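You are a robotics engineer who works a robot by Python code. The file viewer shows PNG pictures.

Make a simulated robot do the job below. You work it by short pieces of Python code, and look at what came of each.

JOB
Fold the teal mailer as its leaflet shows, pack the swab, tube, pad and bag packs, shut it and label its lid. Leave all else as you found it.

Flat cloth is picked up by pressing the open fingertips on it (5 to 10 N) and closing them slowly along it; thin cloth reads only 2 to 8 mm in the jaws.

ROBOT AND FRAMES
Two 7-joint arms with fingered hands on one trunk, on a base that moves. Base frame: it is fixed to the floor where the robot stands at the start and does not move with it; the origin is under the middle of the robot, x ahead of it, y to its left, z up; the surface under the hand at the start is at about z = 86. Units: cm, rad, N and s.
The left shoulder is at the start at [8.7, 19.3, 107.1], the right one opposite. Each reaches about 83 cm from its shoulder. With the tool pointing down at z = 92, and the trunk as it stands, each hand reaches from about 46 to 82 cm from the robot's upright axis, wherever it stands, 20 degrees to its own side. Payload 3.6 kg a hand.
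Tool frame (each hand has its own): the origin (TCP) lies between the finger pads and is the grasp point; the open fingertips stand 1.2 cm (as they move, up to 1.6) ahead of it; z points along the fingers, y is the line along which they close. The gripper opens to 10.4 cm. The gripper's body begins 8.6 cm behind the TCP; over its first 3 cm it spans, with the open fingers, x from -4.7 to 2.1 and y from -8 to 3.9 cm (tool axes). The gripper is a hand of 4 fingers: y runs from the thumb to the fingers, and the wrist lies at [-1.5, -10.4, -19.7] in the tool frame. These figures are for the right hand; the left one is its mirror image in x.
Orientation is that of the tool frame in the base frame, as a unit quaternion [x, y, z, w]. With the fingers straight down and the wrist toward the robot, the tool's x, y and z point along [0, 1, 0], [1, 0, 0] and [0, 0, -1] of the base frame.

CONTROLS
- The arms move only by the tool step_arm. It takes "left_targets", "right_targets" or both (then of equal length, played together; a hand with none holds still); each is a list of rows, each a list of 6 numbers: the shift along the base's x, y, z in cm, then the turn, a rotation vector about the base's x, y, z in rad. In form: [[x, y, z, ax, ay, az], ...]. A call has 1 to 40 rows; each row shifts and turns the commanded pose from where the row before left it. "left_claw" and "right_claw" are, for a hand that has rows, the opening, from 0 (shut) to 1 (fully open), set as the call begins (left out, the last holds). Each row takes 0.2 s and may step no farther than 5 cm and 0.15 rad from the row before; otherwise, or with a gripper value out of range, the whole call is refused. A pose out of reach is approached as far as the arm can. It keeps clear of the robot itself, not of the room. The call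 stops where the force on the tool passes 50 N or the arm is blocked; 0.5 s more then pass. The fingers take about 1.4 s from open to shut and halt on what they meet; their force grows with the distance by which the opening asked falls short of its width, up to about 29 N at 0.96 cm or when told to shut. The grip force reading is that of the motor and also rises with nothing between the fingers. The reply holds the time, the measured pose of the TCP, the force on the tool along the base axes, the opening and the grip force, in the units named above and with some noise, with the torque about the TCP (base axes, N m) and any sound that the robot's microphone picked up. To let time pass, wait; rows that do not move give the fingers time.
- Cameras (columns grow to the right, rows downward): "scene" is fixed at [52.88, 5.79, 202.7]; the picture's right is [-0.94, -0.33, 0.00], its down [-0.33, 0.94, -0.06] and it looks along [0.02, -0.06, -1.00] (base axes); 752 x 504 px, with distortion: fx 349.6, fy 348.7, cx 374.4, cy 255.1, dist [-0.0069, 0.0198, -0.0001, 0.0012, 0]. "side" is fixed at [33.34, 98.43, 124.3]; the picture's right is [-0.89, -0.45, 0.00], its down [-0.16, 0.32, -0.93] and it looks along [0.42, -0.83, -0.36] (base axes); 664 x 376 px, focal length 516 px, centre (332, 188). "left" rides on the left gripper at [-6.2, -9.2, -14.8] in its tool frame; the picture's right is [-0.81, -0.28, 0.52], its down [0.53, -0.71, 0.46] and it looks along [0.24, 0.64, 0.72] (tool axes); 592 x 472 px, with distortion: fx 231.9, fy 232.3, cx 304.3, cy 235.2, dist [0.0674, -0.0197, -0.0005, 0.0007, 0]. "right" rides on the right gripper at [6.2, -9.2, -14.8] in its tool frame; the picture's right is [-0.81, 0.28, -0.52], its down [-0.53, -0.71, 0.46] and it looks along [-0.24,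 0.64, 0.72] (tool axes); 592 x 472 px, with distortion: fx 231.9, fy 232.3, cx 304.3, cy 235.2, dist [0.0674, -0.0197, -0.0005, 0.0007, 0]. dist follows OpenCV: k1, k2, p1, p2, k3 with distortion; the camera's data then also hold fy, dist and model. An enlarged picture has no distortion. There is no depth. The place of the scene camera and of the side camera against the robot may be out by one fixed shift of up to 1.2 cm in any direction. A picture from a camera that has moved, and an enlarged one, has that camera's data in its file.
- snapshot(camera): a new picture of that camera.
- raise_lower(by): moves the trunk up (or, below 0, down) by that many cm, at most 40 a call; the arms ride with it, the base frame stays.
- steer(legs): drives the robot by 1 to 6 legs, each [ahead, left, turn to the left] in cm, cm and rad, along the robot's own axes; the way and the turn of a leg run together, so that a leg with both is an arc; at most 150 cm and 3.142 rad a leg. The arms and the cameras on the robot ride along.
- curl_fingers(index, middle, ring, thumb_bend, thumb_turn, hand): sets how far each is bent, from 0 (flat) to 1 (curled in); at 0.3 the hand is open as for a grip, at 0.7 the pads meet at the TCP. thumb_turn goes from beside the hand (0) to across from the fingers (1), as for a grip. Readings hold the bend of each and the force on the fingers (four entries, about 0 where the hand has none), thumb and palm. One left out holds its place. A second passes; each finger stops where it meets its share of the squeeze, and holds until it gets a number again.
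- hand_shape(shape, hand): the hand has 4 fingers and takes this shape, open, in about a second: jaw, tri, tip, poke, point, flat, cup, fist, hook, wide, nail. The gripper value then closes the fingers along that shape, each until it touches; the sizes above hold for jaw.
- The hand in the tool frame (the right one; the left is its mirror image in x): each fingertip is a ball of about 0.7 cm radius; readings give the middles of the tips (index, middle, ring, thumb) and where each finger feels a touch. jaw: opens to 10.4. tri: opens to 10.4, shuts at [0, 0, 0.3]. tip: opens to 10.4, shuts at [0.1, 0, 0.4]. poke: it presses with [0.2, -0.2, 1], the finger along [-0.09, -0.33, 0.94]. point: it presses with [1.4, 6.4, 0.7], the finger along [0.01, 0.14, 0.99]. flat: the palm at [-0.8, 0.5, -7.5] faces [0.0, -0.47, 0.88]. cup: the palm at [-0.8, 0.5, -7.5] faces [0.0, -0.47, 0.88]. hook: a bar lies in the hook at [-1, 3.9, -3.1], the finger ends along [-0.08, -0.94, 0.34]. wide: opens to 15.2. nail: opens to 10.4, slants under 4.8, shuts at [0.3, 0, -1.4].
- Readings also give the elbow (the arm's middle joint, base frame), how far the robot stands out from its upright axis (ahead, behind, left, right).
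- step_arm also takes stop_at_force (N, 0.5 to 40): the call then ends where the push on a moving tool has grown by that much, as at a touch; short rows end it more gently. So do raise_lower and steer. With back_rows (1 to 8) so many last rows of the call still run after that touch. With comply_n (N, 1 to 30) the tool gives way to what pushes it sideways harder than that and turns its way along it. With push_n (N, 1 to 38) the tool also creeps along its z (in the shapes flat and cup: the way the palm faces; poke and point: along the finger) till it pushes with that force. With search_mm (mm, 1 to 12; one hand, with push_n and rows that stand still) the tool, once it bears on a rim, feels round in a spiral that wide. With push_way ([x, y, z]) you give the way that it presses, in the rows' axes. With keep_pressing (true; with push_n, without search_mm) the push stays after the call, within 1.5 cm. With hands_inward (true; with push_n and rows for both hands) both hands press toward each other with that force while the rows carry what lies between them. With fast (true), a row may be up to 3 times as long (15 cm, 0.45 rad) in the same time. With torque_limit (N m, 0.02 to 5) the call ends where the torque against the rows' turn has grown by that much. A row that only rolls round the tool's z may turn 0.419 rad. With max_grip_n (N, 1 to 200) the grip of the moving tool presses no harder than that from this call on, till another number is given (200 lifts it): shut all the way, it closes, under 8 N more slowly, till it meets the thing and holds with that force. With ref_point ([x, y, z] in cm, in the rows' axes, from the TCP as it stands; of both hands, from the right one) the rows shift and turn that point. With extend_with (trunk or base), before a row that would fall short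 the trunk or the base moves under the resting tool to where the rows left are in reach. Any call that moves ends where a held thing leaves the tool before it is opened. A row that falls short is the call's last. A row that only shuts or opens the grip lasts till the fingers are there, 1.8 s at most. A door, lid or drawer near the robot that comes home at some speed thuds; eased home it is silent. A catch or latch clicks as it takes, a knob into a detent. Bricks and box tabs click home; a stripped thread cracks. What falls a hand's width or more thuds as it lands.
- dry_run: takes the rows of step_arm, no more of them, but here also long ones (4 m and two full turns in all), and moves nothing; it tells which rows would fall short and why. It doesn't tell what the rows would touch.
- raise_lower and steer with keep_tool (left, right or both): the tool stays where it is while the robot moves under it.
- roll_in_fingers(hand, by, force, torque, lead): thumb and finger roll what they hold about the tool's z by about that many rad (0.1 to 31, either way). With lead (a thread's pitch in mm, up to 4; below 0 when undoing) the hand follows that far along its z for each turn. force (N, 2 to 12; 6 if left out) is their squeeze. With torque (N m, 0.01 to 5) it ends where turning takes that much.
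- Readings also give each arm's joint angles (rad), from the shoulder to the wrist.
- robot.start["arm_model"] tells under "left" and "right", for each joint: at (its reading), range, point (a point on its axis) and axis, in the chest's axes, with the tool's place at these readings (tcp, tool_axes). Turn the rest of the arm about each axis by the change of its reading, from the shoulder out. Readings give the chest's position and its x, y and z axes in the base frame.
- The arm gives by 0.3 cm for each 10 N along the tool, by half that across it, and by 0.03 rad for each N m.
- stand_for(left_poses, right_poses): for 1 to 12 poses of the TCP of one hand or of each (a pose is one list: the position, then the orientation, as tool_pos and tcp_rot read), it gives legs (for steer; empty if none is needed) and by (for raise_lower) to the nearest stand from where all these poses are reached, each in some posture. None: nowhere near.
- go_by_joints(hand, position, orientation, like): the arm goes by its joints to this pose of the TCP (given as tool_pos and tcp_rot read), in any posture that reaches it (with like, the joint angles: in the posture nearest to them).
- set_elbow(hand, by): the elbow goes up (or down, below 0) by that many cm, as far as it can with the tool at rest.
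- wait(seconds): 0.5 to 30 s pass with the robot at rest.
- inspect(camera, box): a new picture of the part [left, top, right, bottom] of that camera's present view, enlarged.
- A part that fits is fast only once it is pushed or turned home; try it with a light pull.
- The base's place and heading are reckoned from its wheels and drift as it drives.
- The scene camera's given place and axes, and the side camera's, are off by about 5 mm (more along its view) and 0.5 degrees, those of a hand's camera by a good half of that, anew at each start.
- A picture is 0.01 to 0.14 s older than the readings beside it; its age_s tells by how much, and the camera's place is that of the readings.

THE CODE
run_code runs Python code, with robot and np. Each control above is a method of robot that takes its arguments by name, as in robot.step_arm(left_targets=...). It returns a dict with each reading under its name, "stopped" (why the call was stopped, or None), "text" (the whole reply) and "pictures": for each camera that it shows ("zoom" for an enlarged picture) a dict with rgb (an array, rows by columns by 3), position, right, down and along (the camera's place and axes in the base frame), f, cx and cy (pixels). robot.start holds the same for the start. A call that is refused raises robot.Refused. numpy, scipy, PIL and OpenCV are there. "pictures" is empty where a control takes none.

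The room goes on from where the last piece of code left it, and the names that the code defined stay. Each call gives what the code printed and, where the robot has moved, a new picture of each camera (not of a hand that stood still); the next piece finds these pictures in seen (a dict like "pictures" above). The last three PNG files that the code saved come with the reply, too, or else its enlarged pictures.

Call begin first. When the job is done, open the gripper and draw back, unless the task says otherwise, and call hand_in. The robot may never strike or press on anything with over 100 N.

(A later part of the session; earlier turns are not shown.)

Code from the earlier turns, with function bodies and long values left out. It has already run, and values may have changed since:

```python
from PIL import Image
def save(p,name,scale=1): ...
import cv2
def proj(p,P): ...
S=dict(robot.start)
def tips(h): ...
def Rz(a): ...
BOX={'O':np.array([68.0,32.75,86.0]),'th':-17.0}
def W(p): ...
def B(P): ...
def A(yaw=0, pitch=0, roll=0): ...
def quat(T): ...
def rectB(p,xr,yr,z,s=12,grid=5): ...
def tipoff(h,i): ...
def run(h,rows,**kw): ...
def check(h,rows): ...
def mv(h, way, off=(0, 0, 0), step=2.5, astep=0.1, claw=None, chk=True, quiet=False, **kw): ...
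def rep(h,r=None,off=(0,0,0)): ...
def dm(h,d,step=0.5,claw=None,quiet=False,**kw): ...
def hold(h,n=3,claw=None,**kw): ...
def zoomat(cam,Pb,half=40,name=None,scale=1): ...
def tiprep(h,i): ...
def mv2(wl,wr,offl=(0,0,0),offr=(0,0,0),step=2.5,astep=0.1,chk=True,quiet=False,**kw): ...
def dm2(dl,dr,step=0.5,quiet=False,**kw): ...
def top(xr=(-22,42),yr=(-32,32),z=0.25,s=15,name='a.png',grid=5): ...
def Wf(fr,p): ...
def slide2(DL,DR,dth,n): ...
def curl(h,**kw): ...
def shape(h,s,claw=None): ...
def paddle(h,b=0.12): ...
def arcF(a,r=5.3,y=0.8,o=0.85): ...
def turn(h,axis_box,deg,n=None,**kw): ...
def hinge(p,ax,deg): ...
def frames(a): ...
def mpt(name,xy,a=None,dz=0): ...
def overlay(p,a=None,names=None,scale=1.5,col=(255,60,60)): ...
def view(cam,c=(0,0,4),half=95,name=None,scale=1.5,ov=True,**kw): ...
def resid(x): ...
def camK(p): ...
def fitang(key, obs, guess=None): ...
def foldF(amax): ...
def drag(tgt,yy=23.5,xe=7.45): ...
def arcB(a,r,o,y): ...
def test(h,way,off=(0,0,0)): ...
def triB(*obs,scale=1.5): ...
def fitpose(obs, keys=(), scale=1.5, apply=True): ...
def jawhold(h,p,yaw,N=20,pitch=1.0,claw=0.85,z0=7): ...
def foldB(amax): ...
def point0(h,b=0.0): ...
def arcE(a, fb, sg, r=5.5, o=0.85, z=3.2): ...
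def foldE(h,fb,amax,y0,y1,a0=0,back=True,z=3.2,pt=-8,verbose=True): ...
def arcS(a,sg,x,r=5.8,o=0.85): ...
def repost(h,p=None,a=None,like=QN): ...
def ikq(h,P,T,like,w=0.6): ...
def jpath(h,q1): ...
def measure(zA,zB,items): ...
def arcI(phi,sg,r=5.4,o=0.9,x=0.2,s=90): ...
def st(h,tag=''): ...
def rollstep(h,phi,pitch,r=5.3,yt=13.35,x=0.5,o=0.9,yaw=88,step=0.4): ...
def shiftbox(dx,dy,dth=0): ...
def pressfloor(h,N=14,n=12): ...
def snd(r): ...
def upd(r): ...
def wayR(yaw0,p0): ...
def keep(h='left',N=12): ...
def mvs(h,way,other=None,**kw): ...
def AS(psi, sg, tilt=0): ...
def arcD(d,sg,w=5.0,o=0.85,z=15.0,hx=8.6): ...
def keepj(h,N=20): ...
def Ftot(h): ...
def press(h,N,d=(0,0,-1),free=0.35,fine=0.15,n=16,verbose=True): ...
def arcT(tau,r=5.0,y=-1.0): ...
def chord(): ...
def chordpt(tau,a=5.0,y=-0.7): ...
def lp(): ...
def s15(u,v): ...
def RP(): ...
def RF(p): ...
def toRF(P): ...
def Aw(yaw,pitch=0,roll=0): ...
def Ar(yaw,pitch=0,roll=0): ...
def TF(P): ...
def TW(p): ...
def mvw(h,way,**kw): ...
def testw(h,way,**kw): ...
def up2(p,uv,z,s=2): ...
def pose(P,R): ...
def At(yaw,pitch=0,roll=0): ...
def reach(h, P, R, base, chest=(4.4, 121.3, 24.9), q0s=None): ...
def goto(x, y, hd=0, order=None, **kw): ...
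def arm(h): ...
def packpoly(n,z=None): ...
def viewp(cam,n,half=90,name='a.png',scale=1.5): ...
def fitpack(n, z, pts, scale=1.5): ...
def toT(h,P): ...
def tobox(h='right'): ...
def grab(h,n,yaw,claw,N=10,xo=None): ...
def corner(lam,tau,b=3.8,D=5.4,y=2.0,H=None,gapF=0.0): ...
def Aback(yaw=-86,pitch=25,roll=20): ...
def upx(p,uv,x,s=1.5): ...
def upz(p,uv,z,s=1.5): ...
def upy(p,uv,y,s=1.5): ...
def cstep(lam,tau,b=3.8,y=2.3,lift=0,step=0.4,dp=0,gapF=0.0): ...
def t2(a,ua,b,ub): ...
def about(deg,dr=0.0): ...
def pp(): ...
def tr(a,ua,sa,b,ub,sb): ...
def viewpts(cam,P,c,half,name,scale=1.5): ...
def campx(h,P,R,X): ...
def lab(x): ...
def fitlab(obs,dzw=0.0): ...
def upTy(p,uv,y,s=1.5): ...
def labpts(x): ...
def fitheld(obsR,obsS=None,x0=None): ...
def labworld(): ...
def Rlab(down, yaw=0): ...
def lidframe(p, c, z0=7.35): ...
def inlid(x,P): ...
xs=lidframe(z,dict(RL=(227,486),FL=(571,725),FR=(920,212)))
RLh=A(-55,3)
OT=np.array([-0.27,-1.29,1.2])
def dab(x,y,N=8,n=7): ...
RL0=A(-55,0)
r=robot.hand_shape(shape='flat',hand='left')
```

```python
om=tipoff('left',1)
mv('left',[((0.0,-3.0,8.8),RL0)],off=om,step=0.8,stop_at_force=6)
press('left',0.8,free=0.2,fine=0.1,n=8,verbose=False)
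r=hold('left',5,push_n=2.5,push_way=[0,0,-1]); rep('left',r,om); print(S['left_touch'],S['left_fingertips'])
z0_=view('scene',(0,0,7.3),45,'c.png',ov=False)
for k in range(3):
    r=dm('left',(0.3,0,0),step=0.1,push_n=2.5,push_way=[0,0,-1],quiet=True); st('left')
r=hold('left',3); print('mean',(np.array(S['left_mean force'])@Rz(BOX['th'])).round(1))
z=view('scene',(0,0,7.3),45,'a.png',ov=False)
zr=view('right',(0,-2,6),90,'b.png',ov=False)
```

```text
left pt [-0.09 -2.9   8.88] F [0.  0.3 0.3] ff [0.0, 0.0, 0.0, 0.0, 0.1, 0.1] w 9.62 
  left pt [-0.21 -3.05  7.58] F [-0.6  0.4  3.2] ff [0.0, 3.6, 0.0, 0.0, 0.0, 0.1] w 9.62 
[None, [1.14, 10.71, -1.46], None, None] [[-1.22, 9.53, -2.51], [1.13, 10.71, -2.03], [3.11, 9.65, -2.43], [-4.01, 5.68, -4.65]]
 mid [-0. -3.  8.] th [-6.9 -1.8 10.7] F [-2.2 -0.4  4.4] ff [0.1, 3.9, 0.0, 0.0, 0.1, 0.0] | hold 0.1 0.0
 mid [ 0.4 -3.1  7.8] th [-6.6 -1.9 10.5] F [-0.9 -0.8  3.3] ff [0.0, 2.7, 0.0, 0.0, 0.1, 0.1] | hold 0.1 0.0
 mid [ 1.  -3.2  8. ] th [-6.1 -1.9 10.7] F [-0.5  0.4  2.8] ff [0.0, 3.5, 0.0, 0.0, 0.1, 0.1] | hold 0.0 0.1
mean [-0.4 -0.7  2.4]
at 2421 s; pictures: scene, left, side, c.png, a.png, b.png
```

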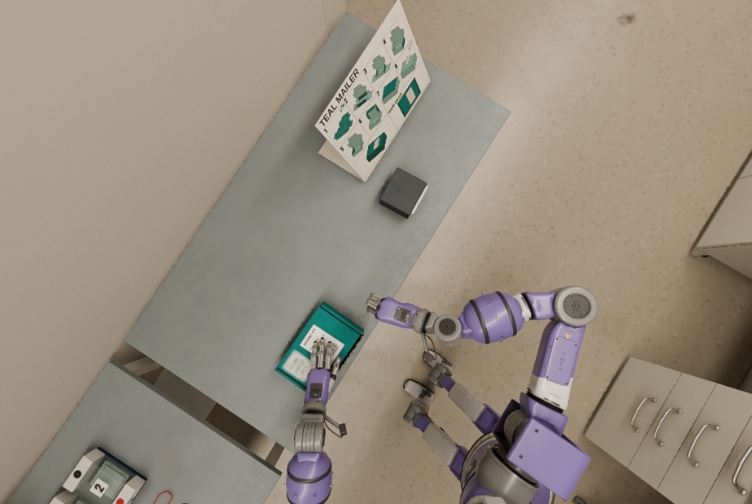

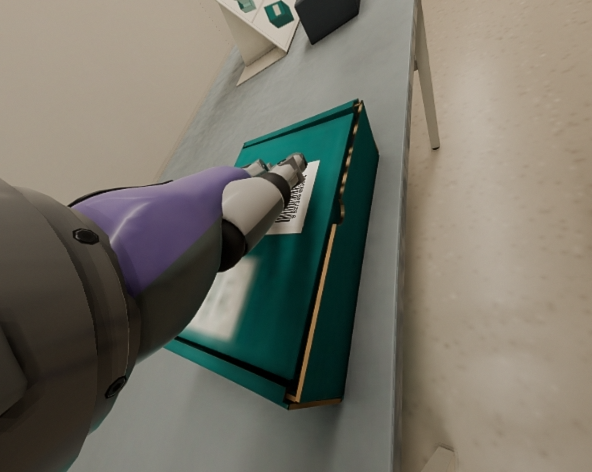

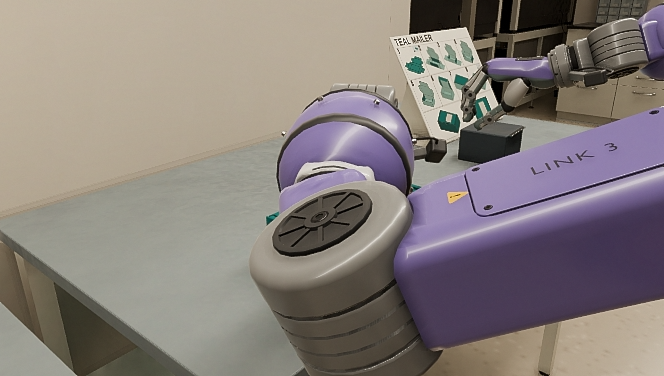

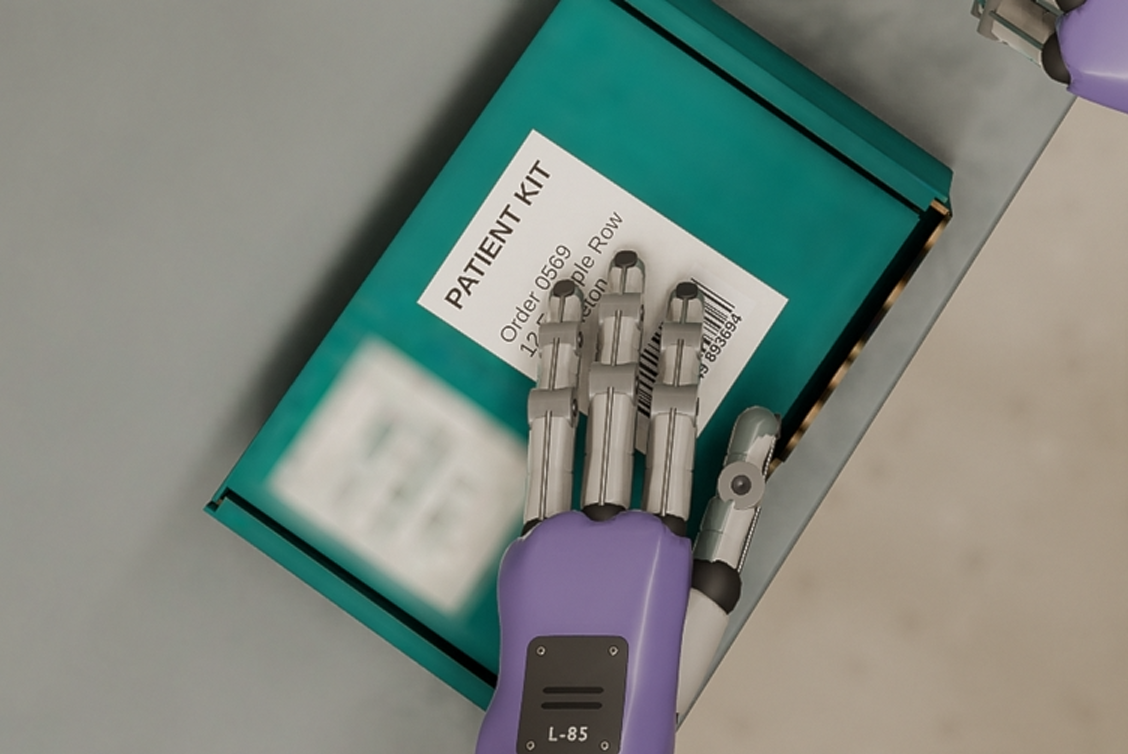

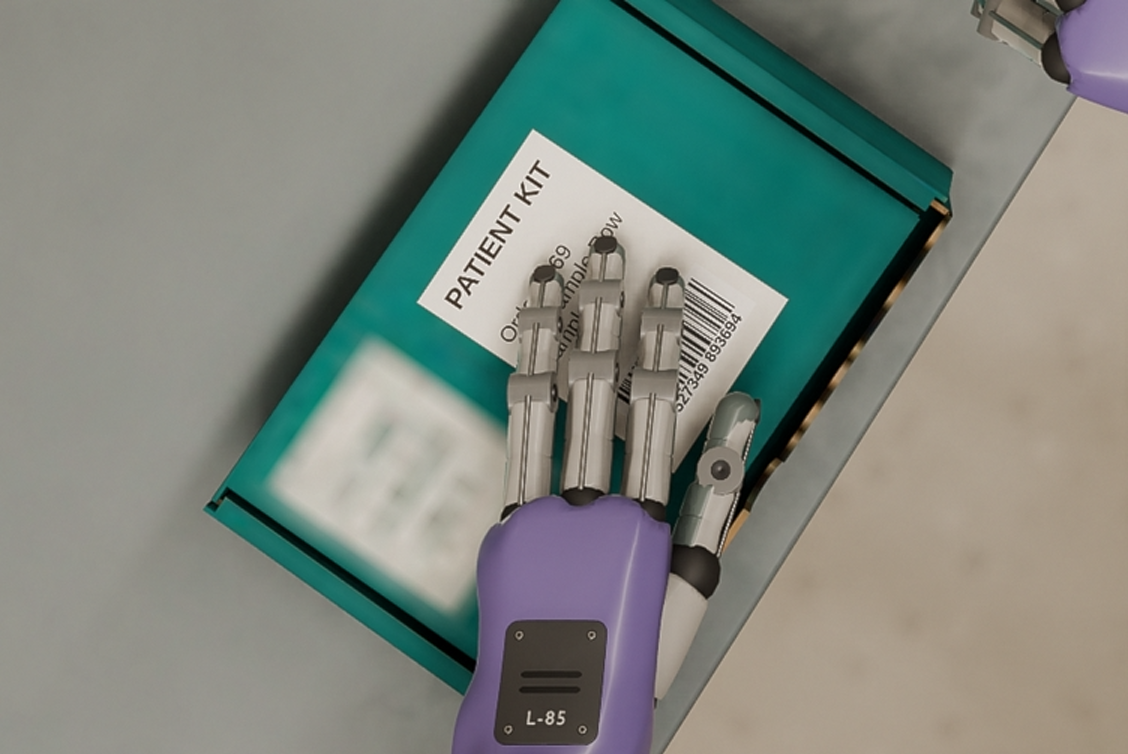

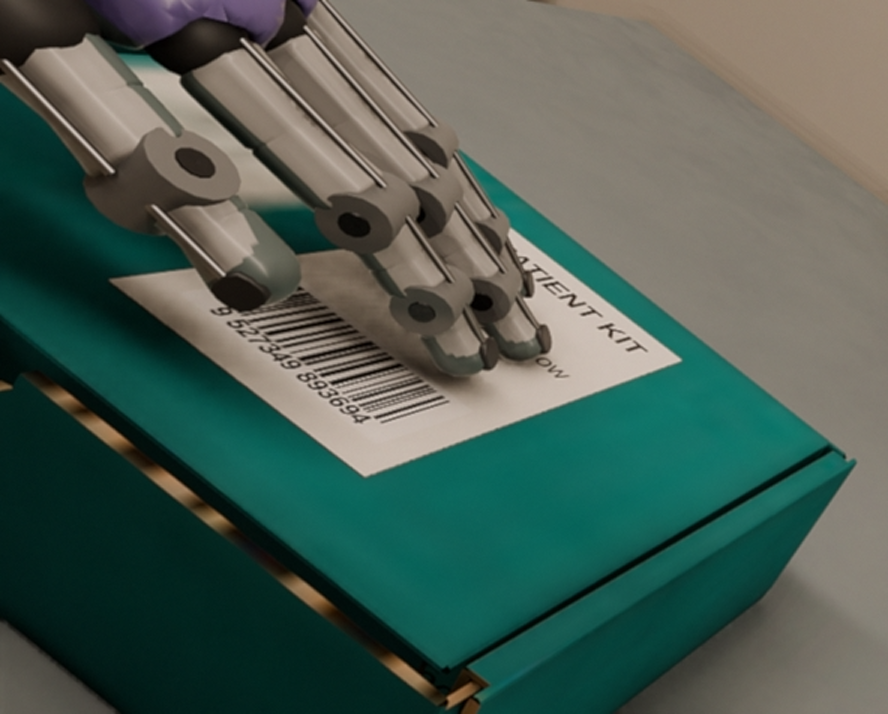

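```python
print(S['left_elbow'])
om=tipoff('left',1)
def stroke(y,x0=-4.8,x1=5.2,N=5):
    dm('left',(0,0,1.2),step=0.6,quiet=True)
    mv('left',[((x0,y,9.0),RL0),((x0,y,8.3),RL0)],off=om,step=1.2,quiet=True,stop_at_force=6)
    hold('left',7,push_n=N,push_way=[0,0,-1]); st('left','start')
    for k in range(2):
        r=dm('left',((x1-x0)/2,0,0),step=0.4,push_n=N,push_way=[0,0,-1],quiet=True); st('left')
        if r['stopped']: print(r['stopped']); break
stroke(-2.0)
z=view('scene',(0,0,7.3),45,'a.png',ov=False)
```

```text
[42.97, 77.28, 108.69]
start mid [-4.7 -2.3  7.8] th [-11.8  -0.9  10.2] F [-0.8  0.4  3.3] ff [0.0, 3.4, 0.0, 0.0, 0.0, 0.0] | hold 0.1 0.0
 mid [ 0.  -2.6  7.9] th [-6.9 -1.2 10.2] F [-2.1 -1.2  5.3] ff [0.0, 4.5, 0.9, 0.1, 0.1, 0.1] | hold 0.0 0.1
 mid [ 5.  -2.3  8. ] th [-2.  -1.2 10.6] F [-2.2  1.1  5. ] ff [0.1, 5.6, 0.1, 0.0, 0.1, 0.2] | hold 0.0 0.0
at 2433 s; pictures: scene, left, side, a.png
```

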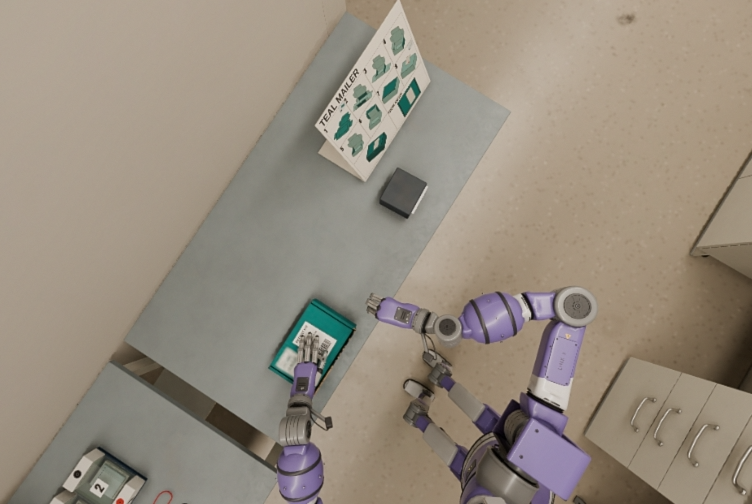

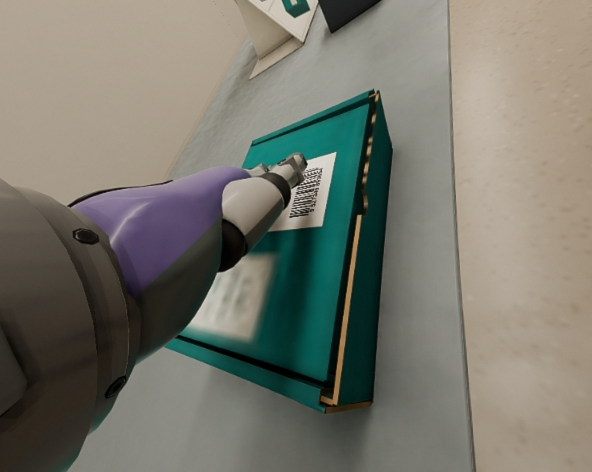

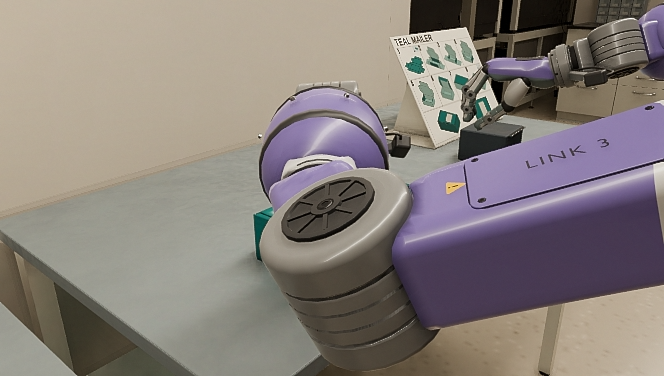

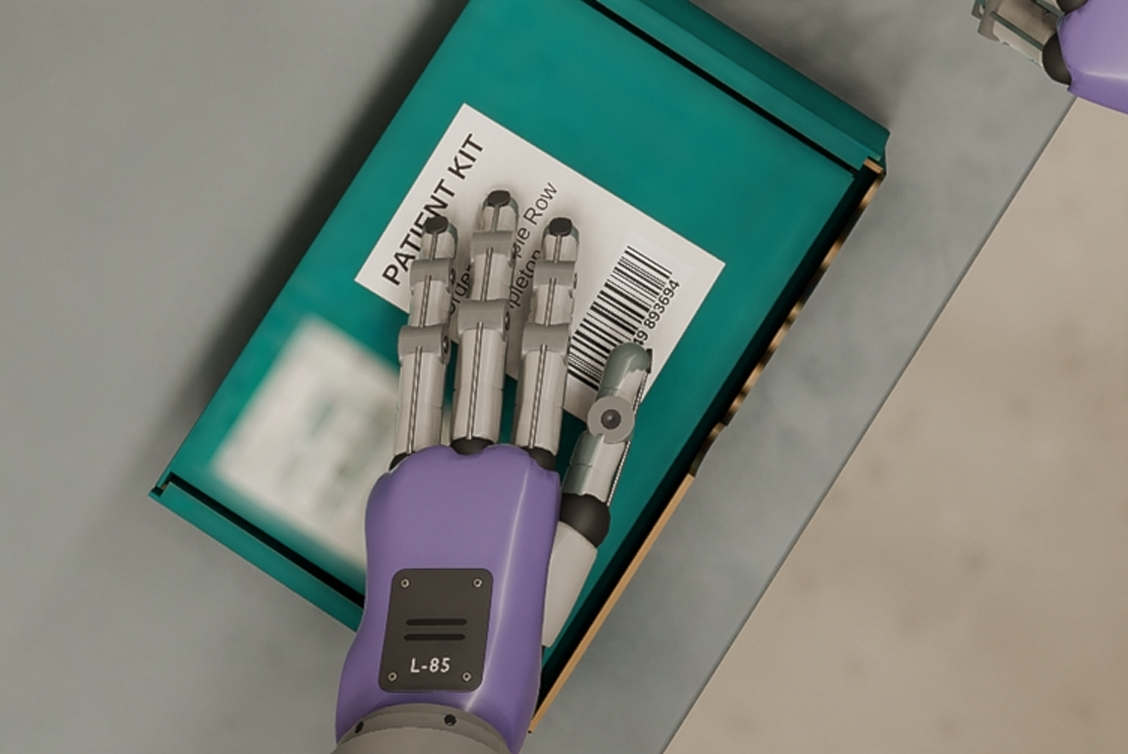

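```python
xs2=lidframe(z,dict(RL=(170,472),FR=(855,173)))
for n,uv in [('FR',(465,103)),('FL',(355,281)),('NR',(725,263))]: print(n,inlid(xs2,upz(z,uv,7.37)))
print(xs2-xs)
dm('left',(0,0,1.2),step=0.6)
shiftbox(xs2[0]-xs[0],xs2[1]-xs[1],xs2[2]-xs[2])
RL0=A(-55,0)
```

```text
lid [ 2.749 -0.6    1.942  1.009] [ 0. -0. -0.  0.]
FR [ 5.96 -5.74]
FL [5.88 1.83]
NR [-5.28 -5.91]
[2.37823135 0.46389664 2.13768703 0.00454607]
  left pt [-1.92  5.81  6.63] F [-0.   0.4  0.1] ff [0.0, 0.1, 0.0, 0.1, 0.0, 0.0] w 0.0
at 2434 s; pictures: scene, left, side
```

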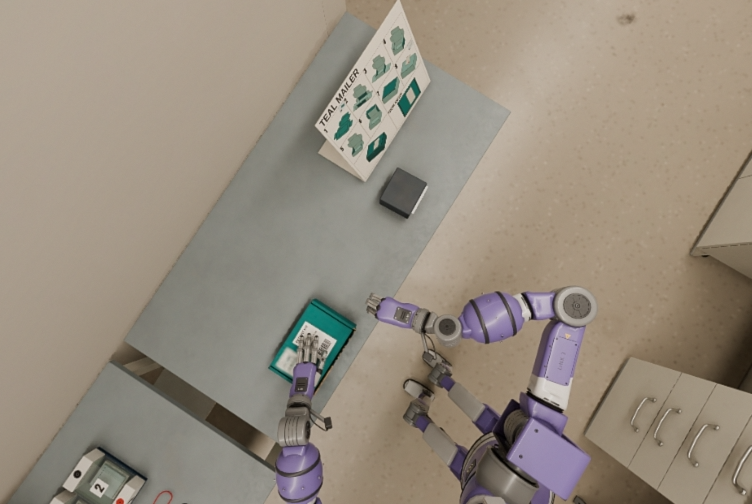

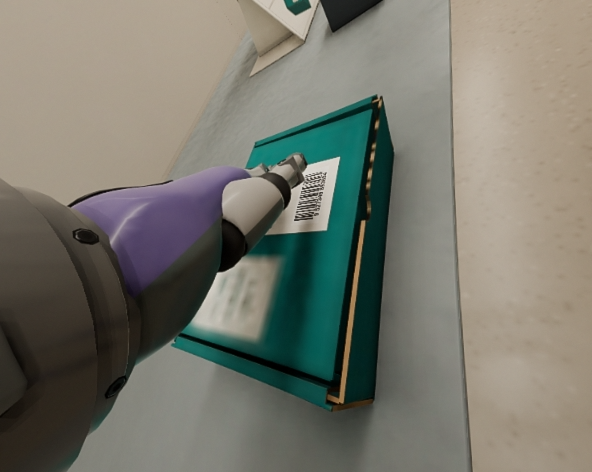

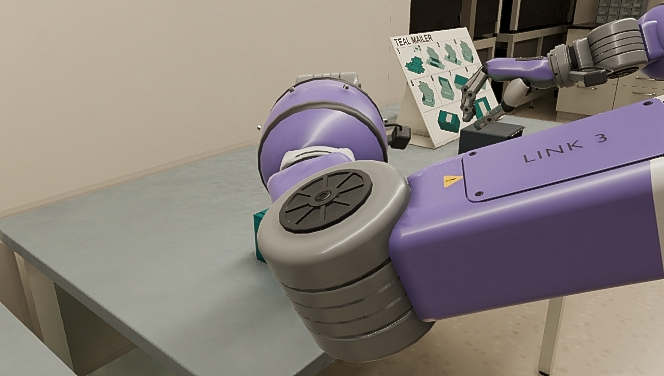

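```python
om=tipoff('left',1)
stroke(-0.5,N=3); stroke(-3.3,N=3)
dm('left',(0,0,1.2),step=0.6,quiet=True)
z=view('scene',(0,0,7.3),47,'a.png',ov=False)
for k,p in dict(RL=(7.87,11.2),FR=(-7.58,-11.2)).items(): print(k,s15(*proj(z,W((p[0]+xs[0],p[1]+xs[1],7.35)))[0]))
```

```text
start mid [-4.9 -0.4  7.9] th [-11.9   0.8  10.5] F [-0.7  0.   0.9] ff [0.0, 0.5, 0.0, 0.0, 0.0, 0.1] | hold 0.0 0.0
 mid [ 0.2 -0.4  7.8] th [-6.8  0.6 10.5] F [-1.6 -1.5  3.9] ff [0.1, 3.9, 0.0, 0.1, 0.1, 0.0] | hold 0.0 0.1
 mid [ 5.2 -0.4  8. ] th [-1.7  0.7 10.8] F [-1.8  0.1  3.7] ff [0.0, 3.4, 0.0, 0.0, 0.0, 0.0] | hold 0.0 0.1
start mid [-4.9 -3.2  8. ] th [-11.9  -2.1  10.6] F [0.  0.  0.7] ff [0.0, 0.8, 0.0, 0.0, 0.1, 0.1] | hold 0.1 0.1
 mid [ 0.1 -3.4  8. ] th [-6.8 -2.3 10.6] F [-2.   0.4  4.2] ff [0.0, 4.0, 0.0, 0.1, 0.0, 0.0] | hold 0.0 0.1
 mid [ 5.  -3.3  7.9] th [-1.8 -2.3 10.7] F [-1.8 -0.9  4.1] ff [0.0, 4.0, 0.0, 0.1, 0.0, 0.0] | hold 0.0 0.1
RL (np.float64(247.82069744826356), np.float64(492.23235878249875))
FR (np.float64(898.5023338830474), np.float64(205.76751102972057))
at 2461 s; pictures: scene, left, side, a.png
```

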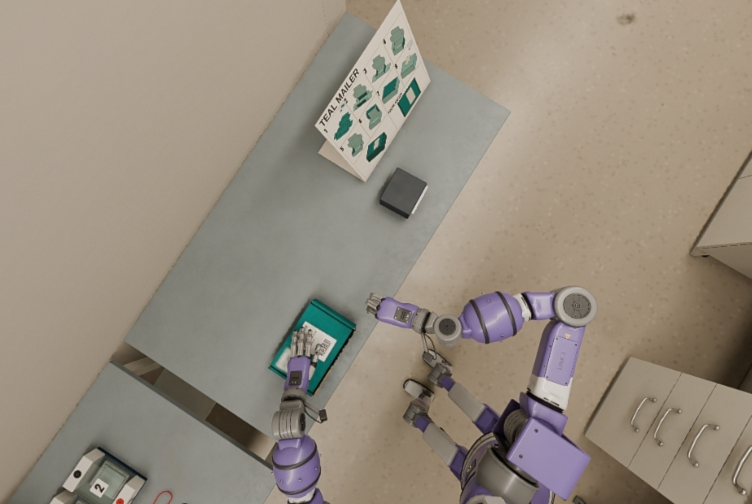

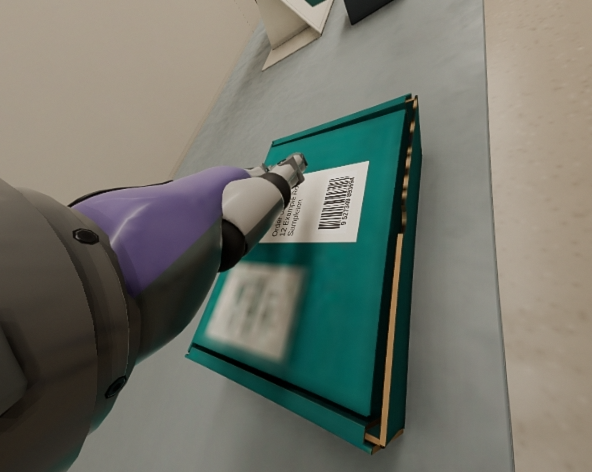

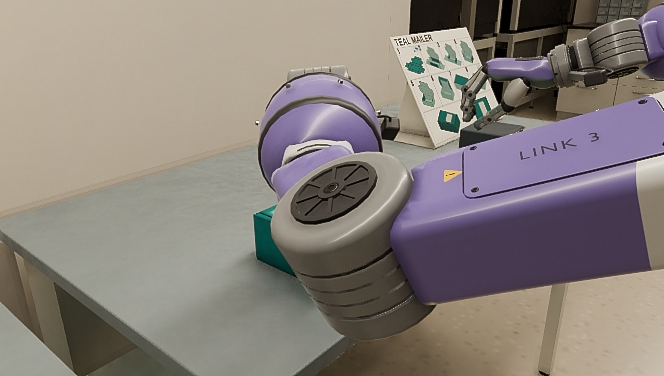

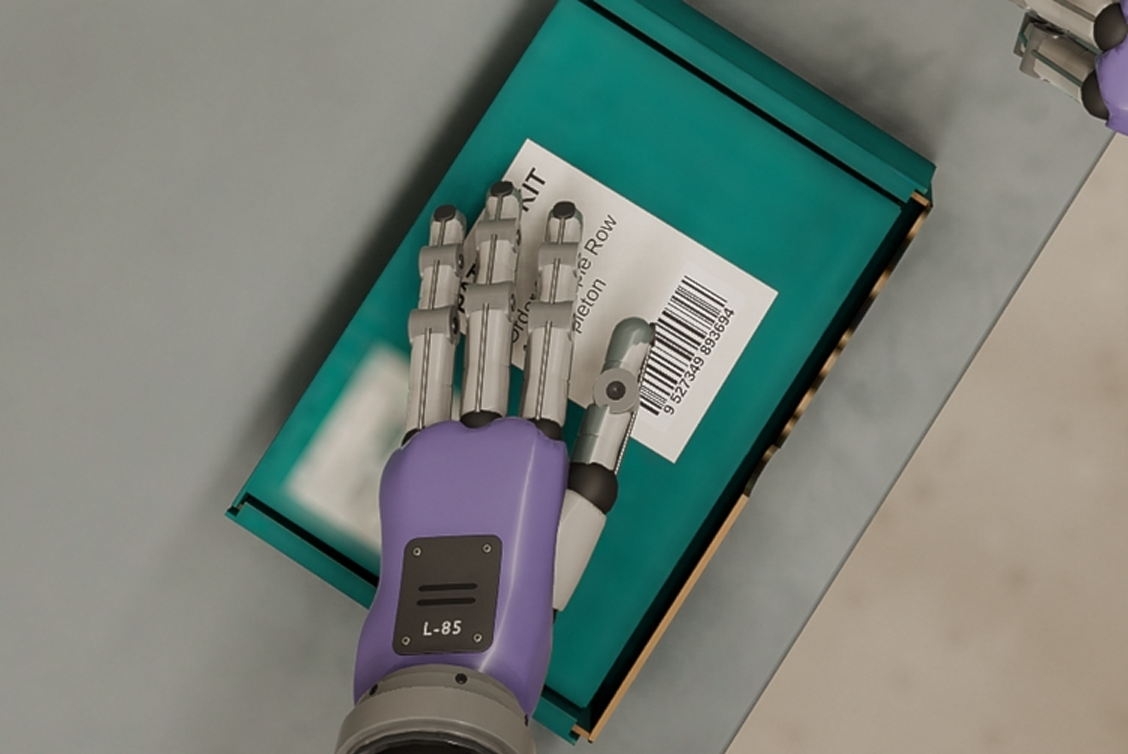

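```python
stroke(1.0,N=3); stroke(-5.0,N=3); stroke(-2.0,x0=0,N=3)
dm('left',(0,0,6),step=1.5,quiet=True)
mv('left',[((-4,16,20),A(-45,5))],step=2.5,stop_at_force=8)
r=robot.hand_shape(shape='jaw',hand='left'); upd(r)
z=view('scene',(0,0,7.3),52,'a.png',ov=False)
zr=view('right',(0,-2,4),110,'b.png',ov=False)
zl=view('left',(0,0,4),110,'c.png',ov=False)
```

```text
start mid [-4.6  0.9  8. ] th [-11.7   2.1  10.6] F [-1.   0.7  1.4] ff [0.1, 0.7, 0.0, 0.0, 0.1, 0.0] | hold 0.0 0.0
 mid [0.3 0.9 8.1] th [-6.8  2.  10.6] F [-1.8  1.7  3.8] ff [0.0, 3.3, 0.0, 0.1, 0.0, 0.0] | hold 0.0 0.0
 mid [5.2 0.8 8.1] th [-1.9  2.  10.7] F [-1.7  0.9  3. ] ff [0.1, 2.8, 0.0, 0.1, 0.0, 0.1] | hold 0.1 0.0
start mid [-4.4 -5.3  8. ] th [-11.4  -4.1  10.7] F [-0.4  0.8  1.3] ff [0.0, 1.2, 0.1, 0.1, 0.0, 0.1] | hold 0.0 0.0
 mid [ 0.7 -5.4  7.8] th [-6.4 -4.2 10.3] F [0.2 0.  1.5] ff [0.1, 1.6, 0.0, 0.0, 0.0, 0.0] | hold 0.0 0.0
 mid [ 5.8 -5.5  8.2] th [-1.3 -4.2 10.5] F [-0.  -0.7  0.4] ff [0.0, 0.3, 0.1, 0.0, 0.0, 0.1] | hold 0.0 0.1
start mid [ 0.  -2.2  8. ] th [-7.  -1.  10.7] F [-0.4  0.4  1. ] ff [0.0, 1.0, 0.0, 0.2, 0.0, 0.0] | hold 0.1 0.0
 mid [ 2.7 -2.4  7.9] th [-4.3 -1.1 10.6] F [-0.4 -0.5  2.7] ff [0.0, 2.5, 0.0, 0.0, 0.1, 0.1] | hold 0.0 0.1
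 mid [ 5.2 -2.2  8. ] th [-1.8 -1.  10.7] F [-2.2  0.1  4.2] ff [0.1, 3.9, 0.0, 0.0, 0.1, 0.0] | hold 0.0 0.0
  left pt [-4.02 16.08 20.01] F [ 0.4 -0.  -0.6] ff [0.0, 0.0, 0.0, 0.1, 0.0, 0.1] w 0.0
at 2506 s; pictures: scene, left, side, a.png, b.png, c.png
```

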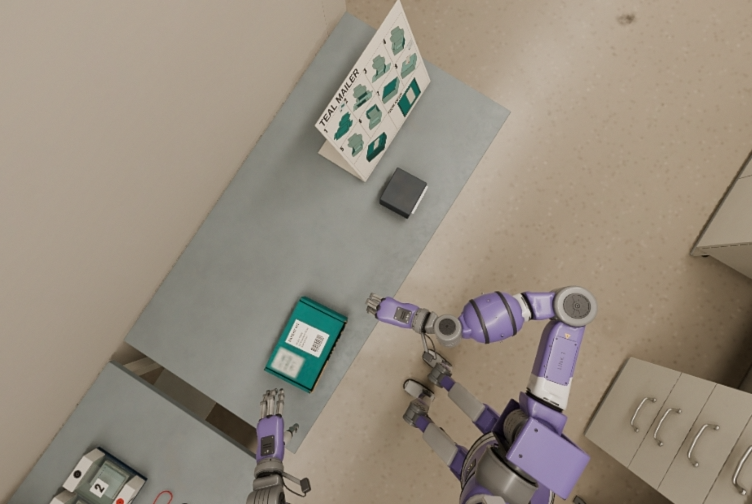

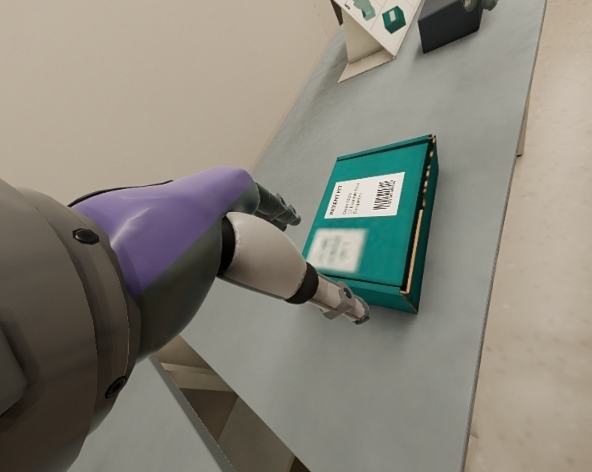

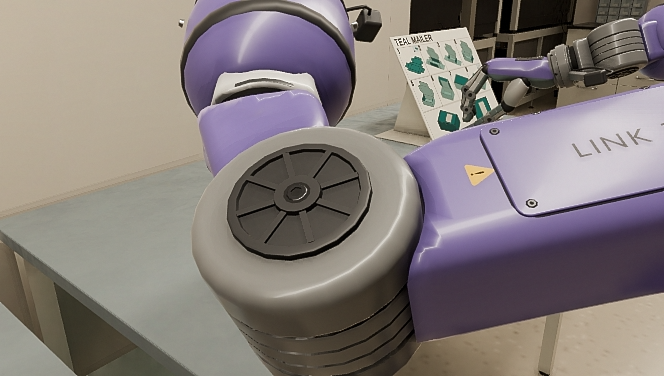

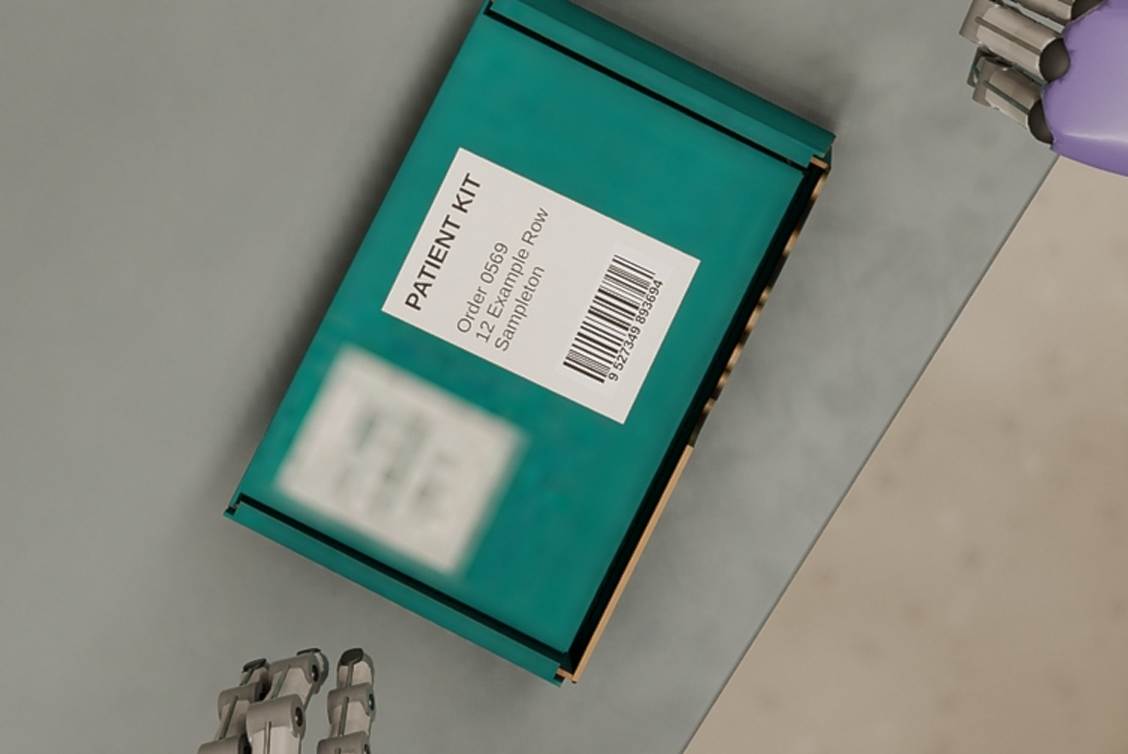

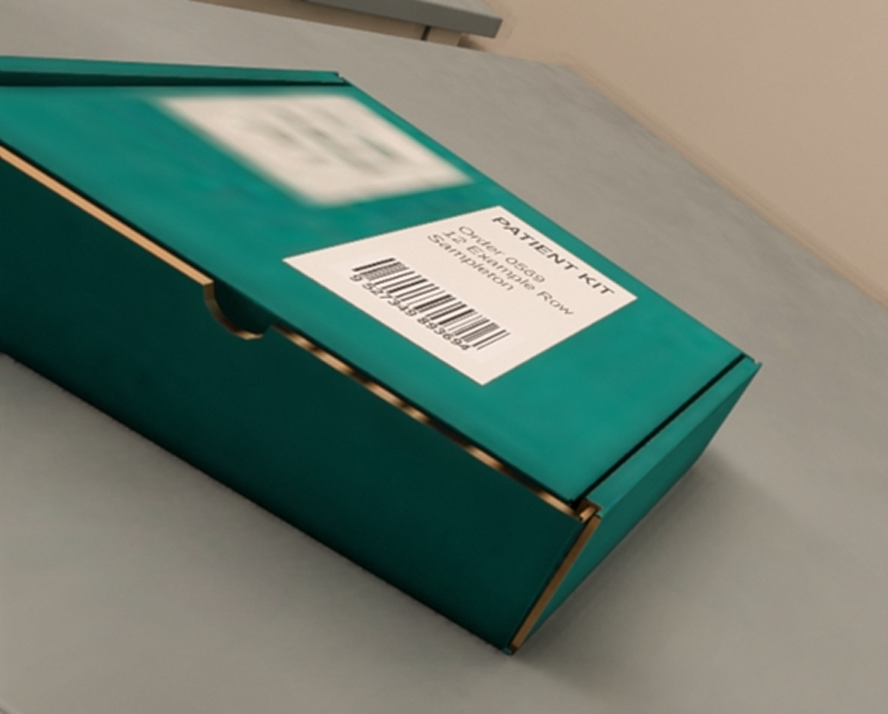

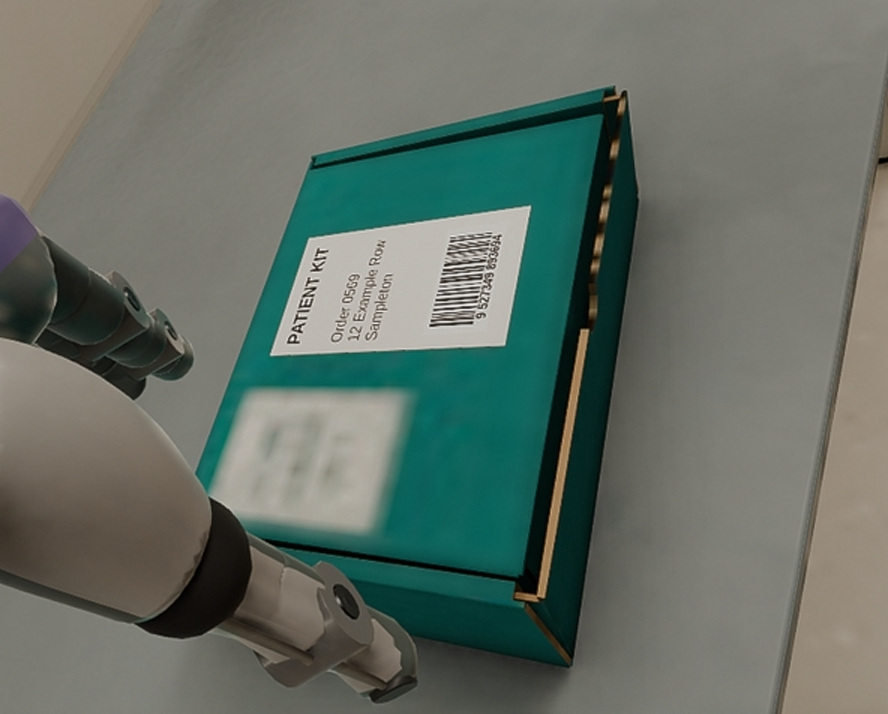

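```python
xs3=lidframe(z,dict(RL=(242,494),FL=(567,652),FR=(806,171),RR=(489,14)))
for n,uv in [('FR',(459,148)),('FL',(382,311)),('NR',(700,260)),('NL',(624,424))]: print(n,inlid(xs3,upz(z,uv,7.37)))
shiftbox(xs3[0]-xs[0],xs3[1]-xs[1],xs3[2]-xs[2])
hold('right',7,claw=1.0,max_grip_n=200)
p=robot.snapshot(camera='scene')['pictures']['scene']; p0_=robot.start['pictures']['scene']
im=np.vstack([np.asarray(p0_['rgb']),np.asarray(p['rgb'])]).astype(np.uint8)
Image.fromarray(cv2.resize(im,None,fx=1.3,fy=1.3,interpolation=cv2.INTER_CUBIC)).save('a.png')
zz=robot.inspect(camera='scene',box=[300,0,520,225])['pictures']['zoom']; save(zz,'b.png',1.6)
```

```text
lid [ 2.395 -0.802  5.553  1.002] [ 0.03 -0.2  -0.13  0.05 -0.09  0.1   0.19  0.05]
FR [ 6.24 -5.61]
FL [6.04 1.96]
NR [-5.14 -5.95]
NL [-5.33  1.62]
at 2509 s; pictures: scene, right, left, side, a.png, b.png
```

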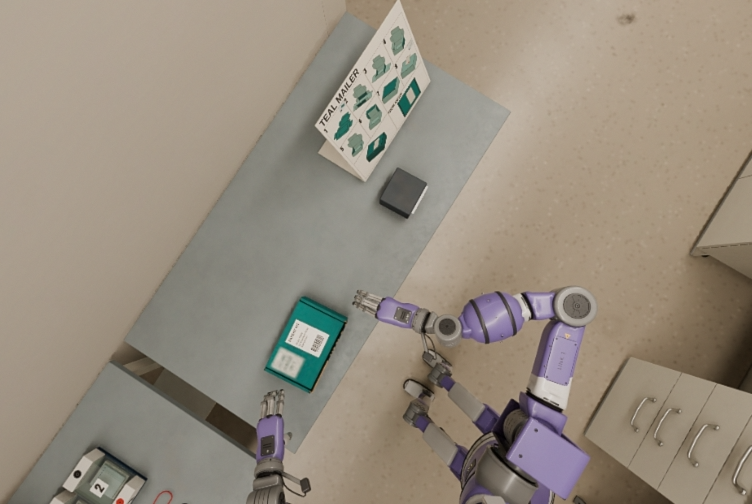

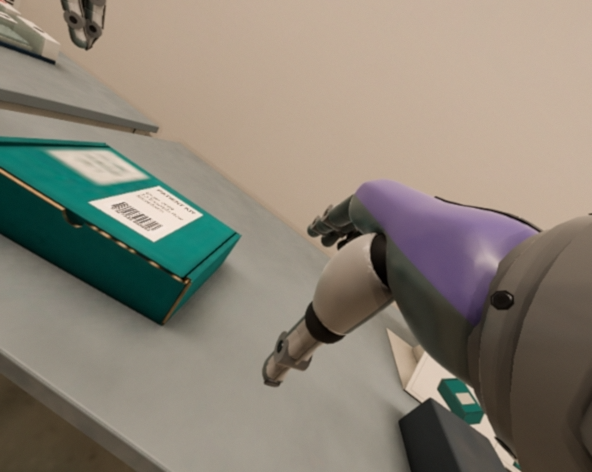

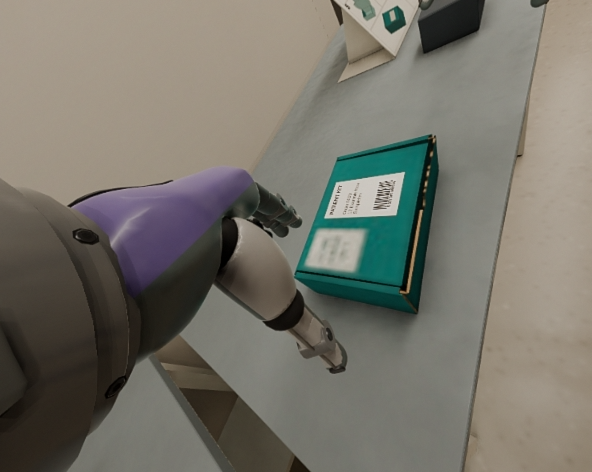

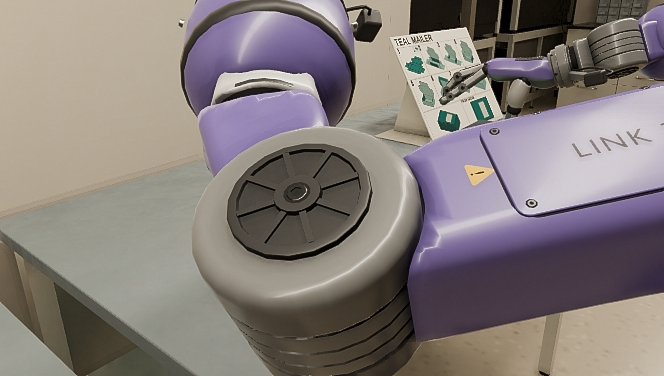

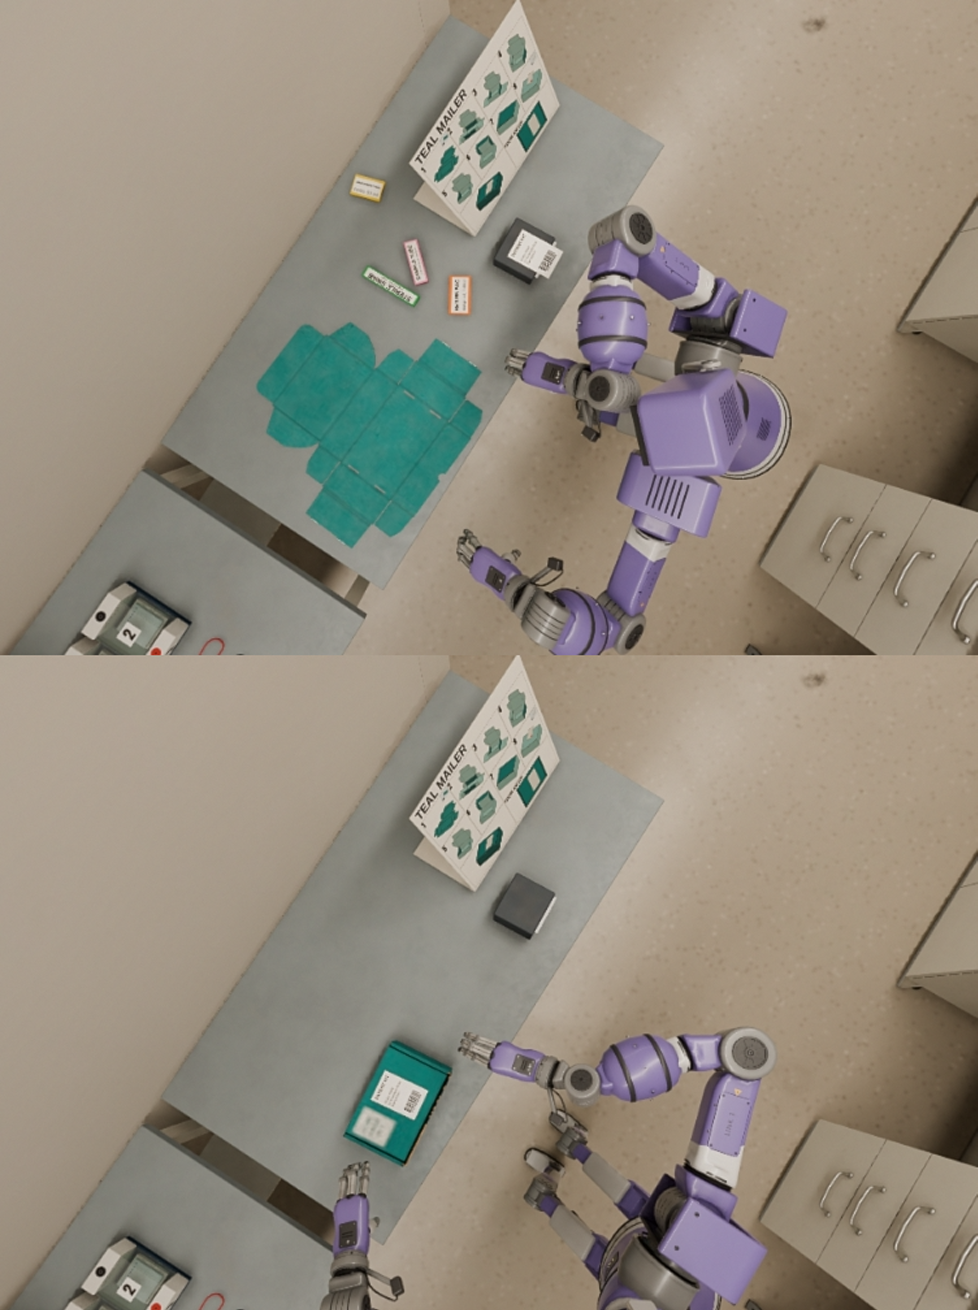

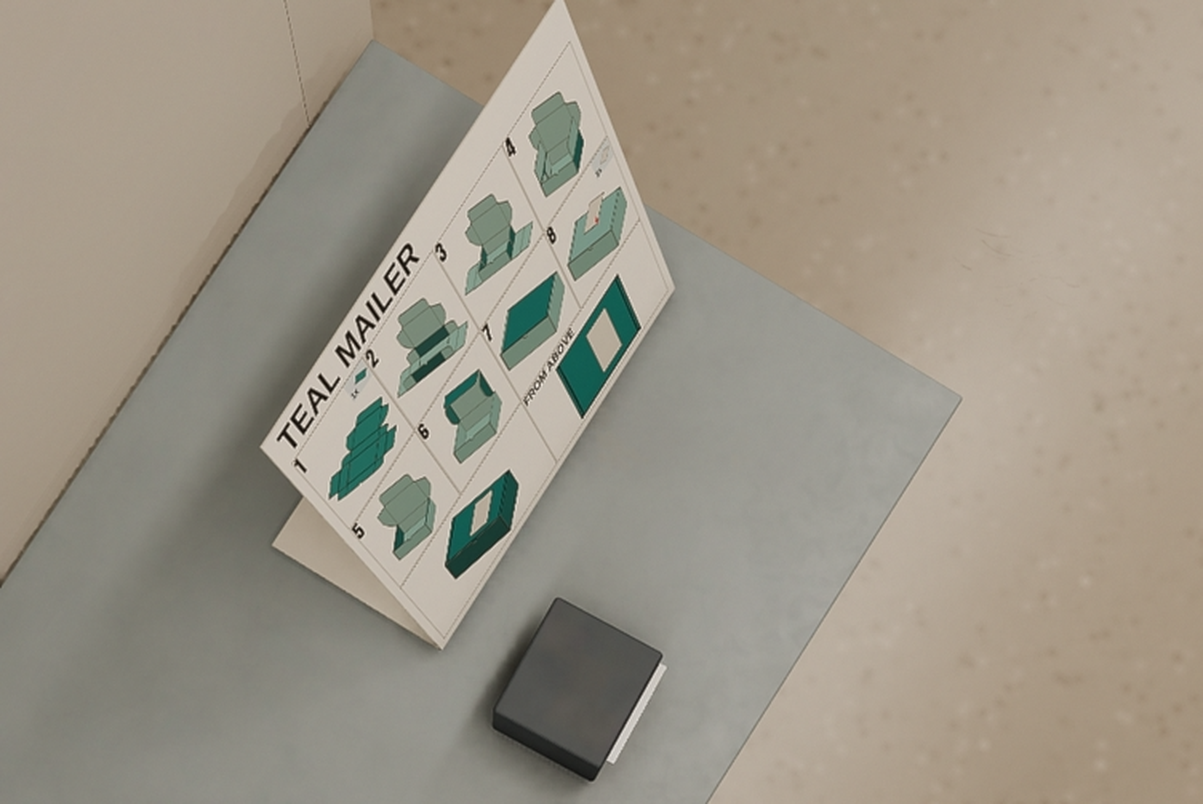

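```python
zf=view('scene',(0,0,7.3),45,'b.png',ov=False)
def rect(p,O,th,s=36):
    xs_=np.arange(10.5,-10.5,-1/s); ys_=np.arange(13,-15,-1/s)
    X,Y=np.meshgrid(xs_,ys_,indexing='ij'); P=np.stack([X.ravel(),Y.ravel(),np.full(X.size,7.35)],1)@Rz(th).T+O
    uv=proj(p,P).reshape(X.shape+(2,)).astype(np.float32)
    return cv2.remap(np.asarray(p['rgb']).astype(np.uint8),uv[...,0],uv[...,1],cv2.INTER_CUBIC)
I0=rect(z0_,np.array([61.38662633,33.89651877,86.]),-14.505); I1=rect(zf,BOX['O'],BOX['th'])
def feat(I):
    g=cv2.cvtColor(I,cv2.COLOR_RGB2GRAY).astype(np.float32); return g
g0,g1=feat(I0),feat(I1)
def match(x0,x1,y0,y1,s=36,m=25):
    r0,r1=int((10.5-x1)*s),int((10.5-x0)*s); c0,c1=int((13-y1)*s),int((13-y0)*s)
    t=g0[r0:r1,c0:c1]; R_=cv2.matchTemplate(g1[r0-m:r1+m,c0-m:c1+m],t,cv2.TM_CCOEFF_NORMED); _,v,_,l=cv2.minMaxLoc(R_)
    return round(-(l[1]-m)/s,2),round(-(l[0]-m)/s,2),round(v,2)
print('sticker',match(2,7.6,2,10.4)); print('label far',match(4,7,-7.5,1.3)); print('label near right',match(-6,-3.8,-8,-5.5)); print('lid FR',match(-8.6,-6,-13.5,-11.2))
Image.fromarray(np.vstack([I0,I1])).save('a.png')
```

```text
sticker (0.08, 0.0, 1.0)
label far (0.14, 0.0, 0.98)
label near right (0.14, -0.06, 1.0)
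lid FR (0.17, -0.08, 0.96)
at 2509 s; pictures: b.png, a.png
```

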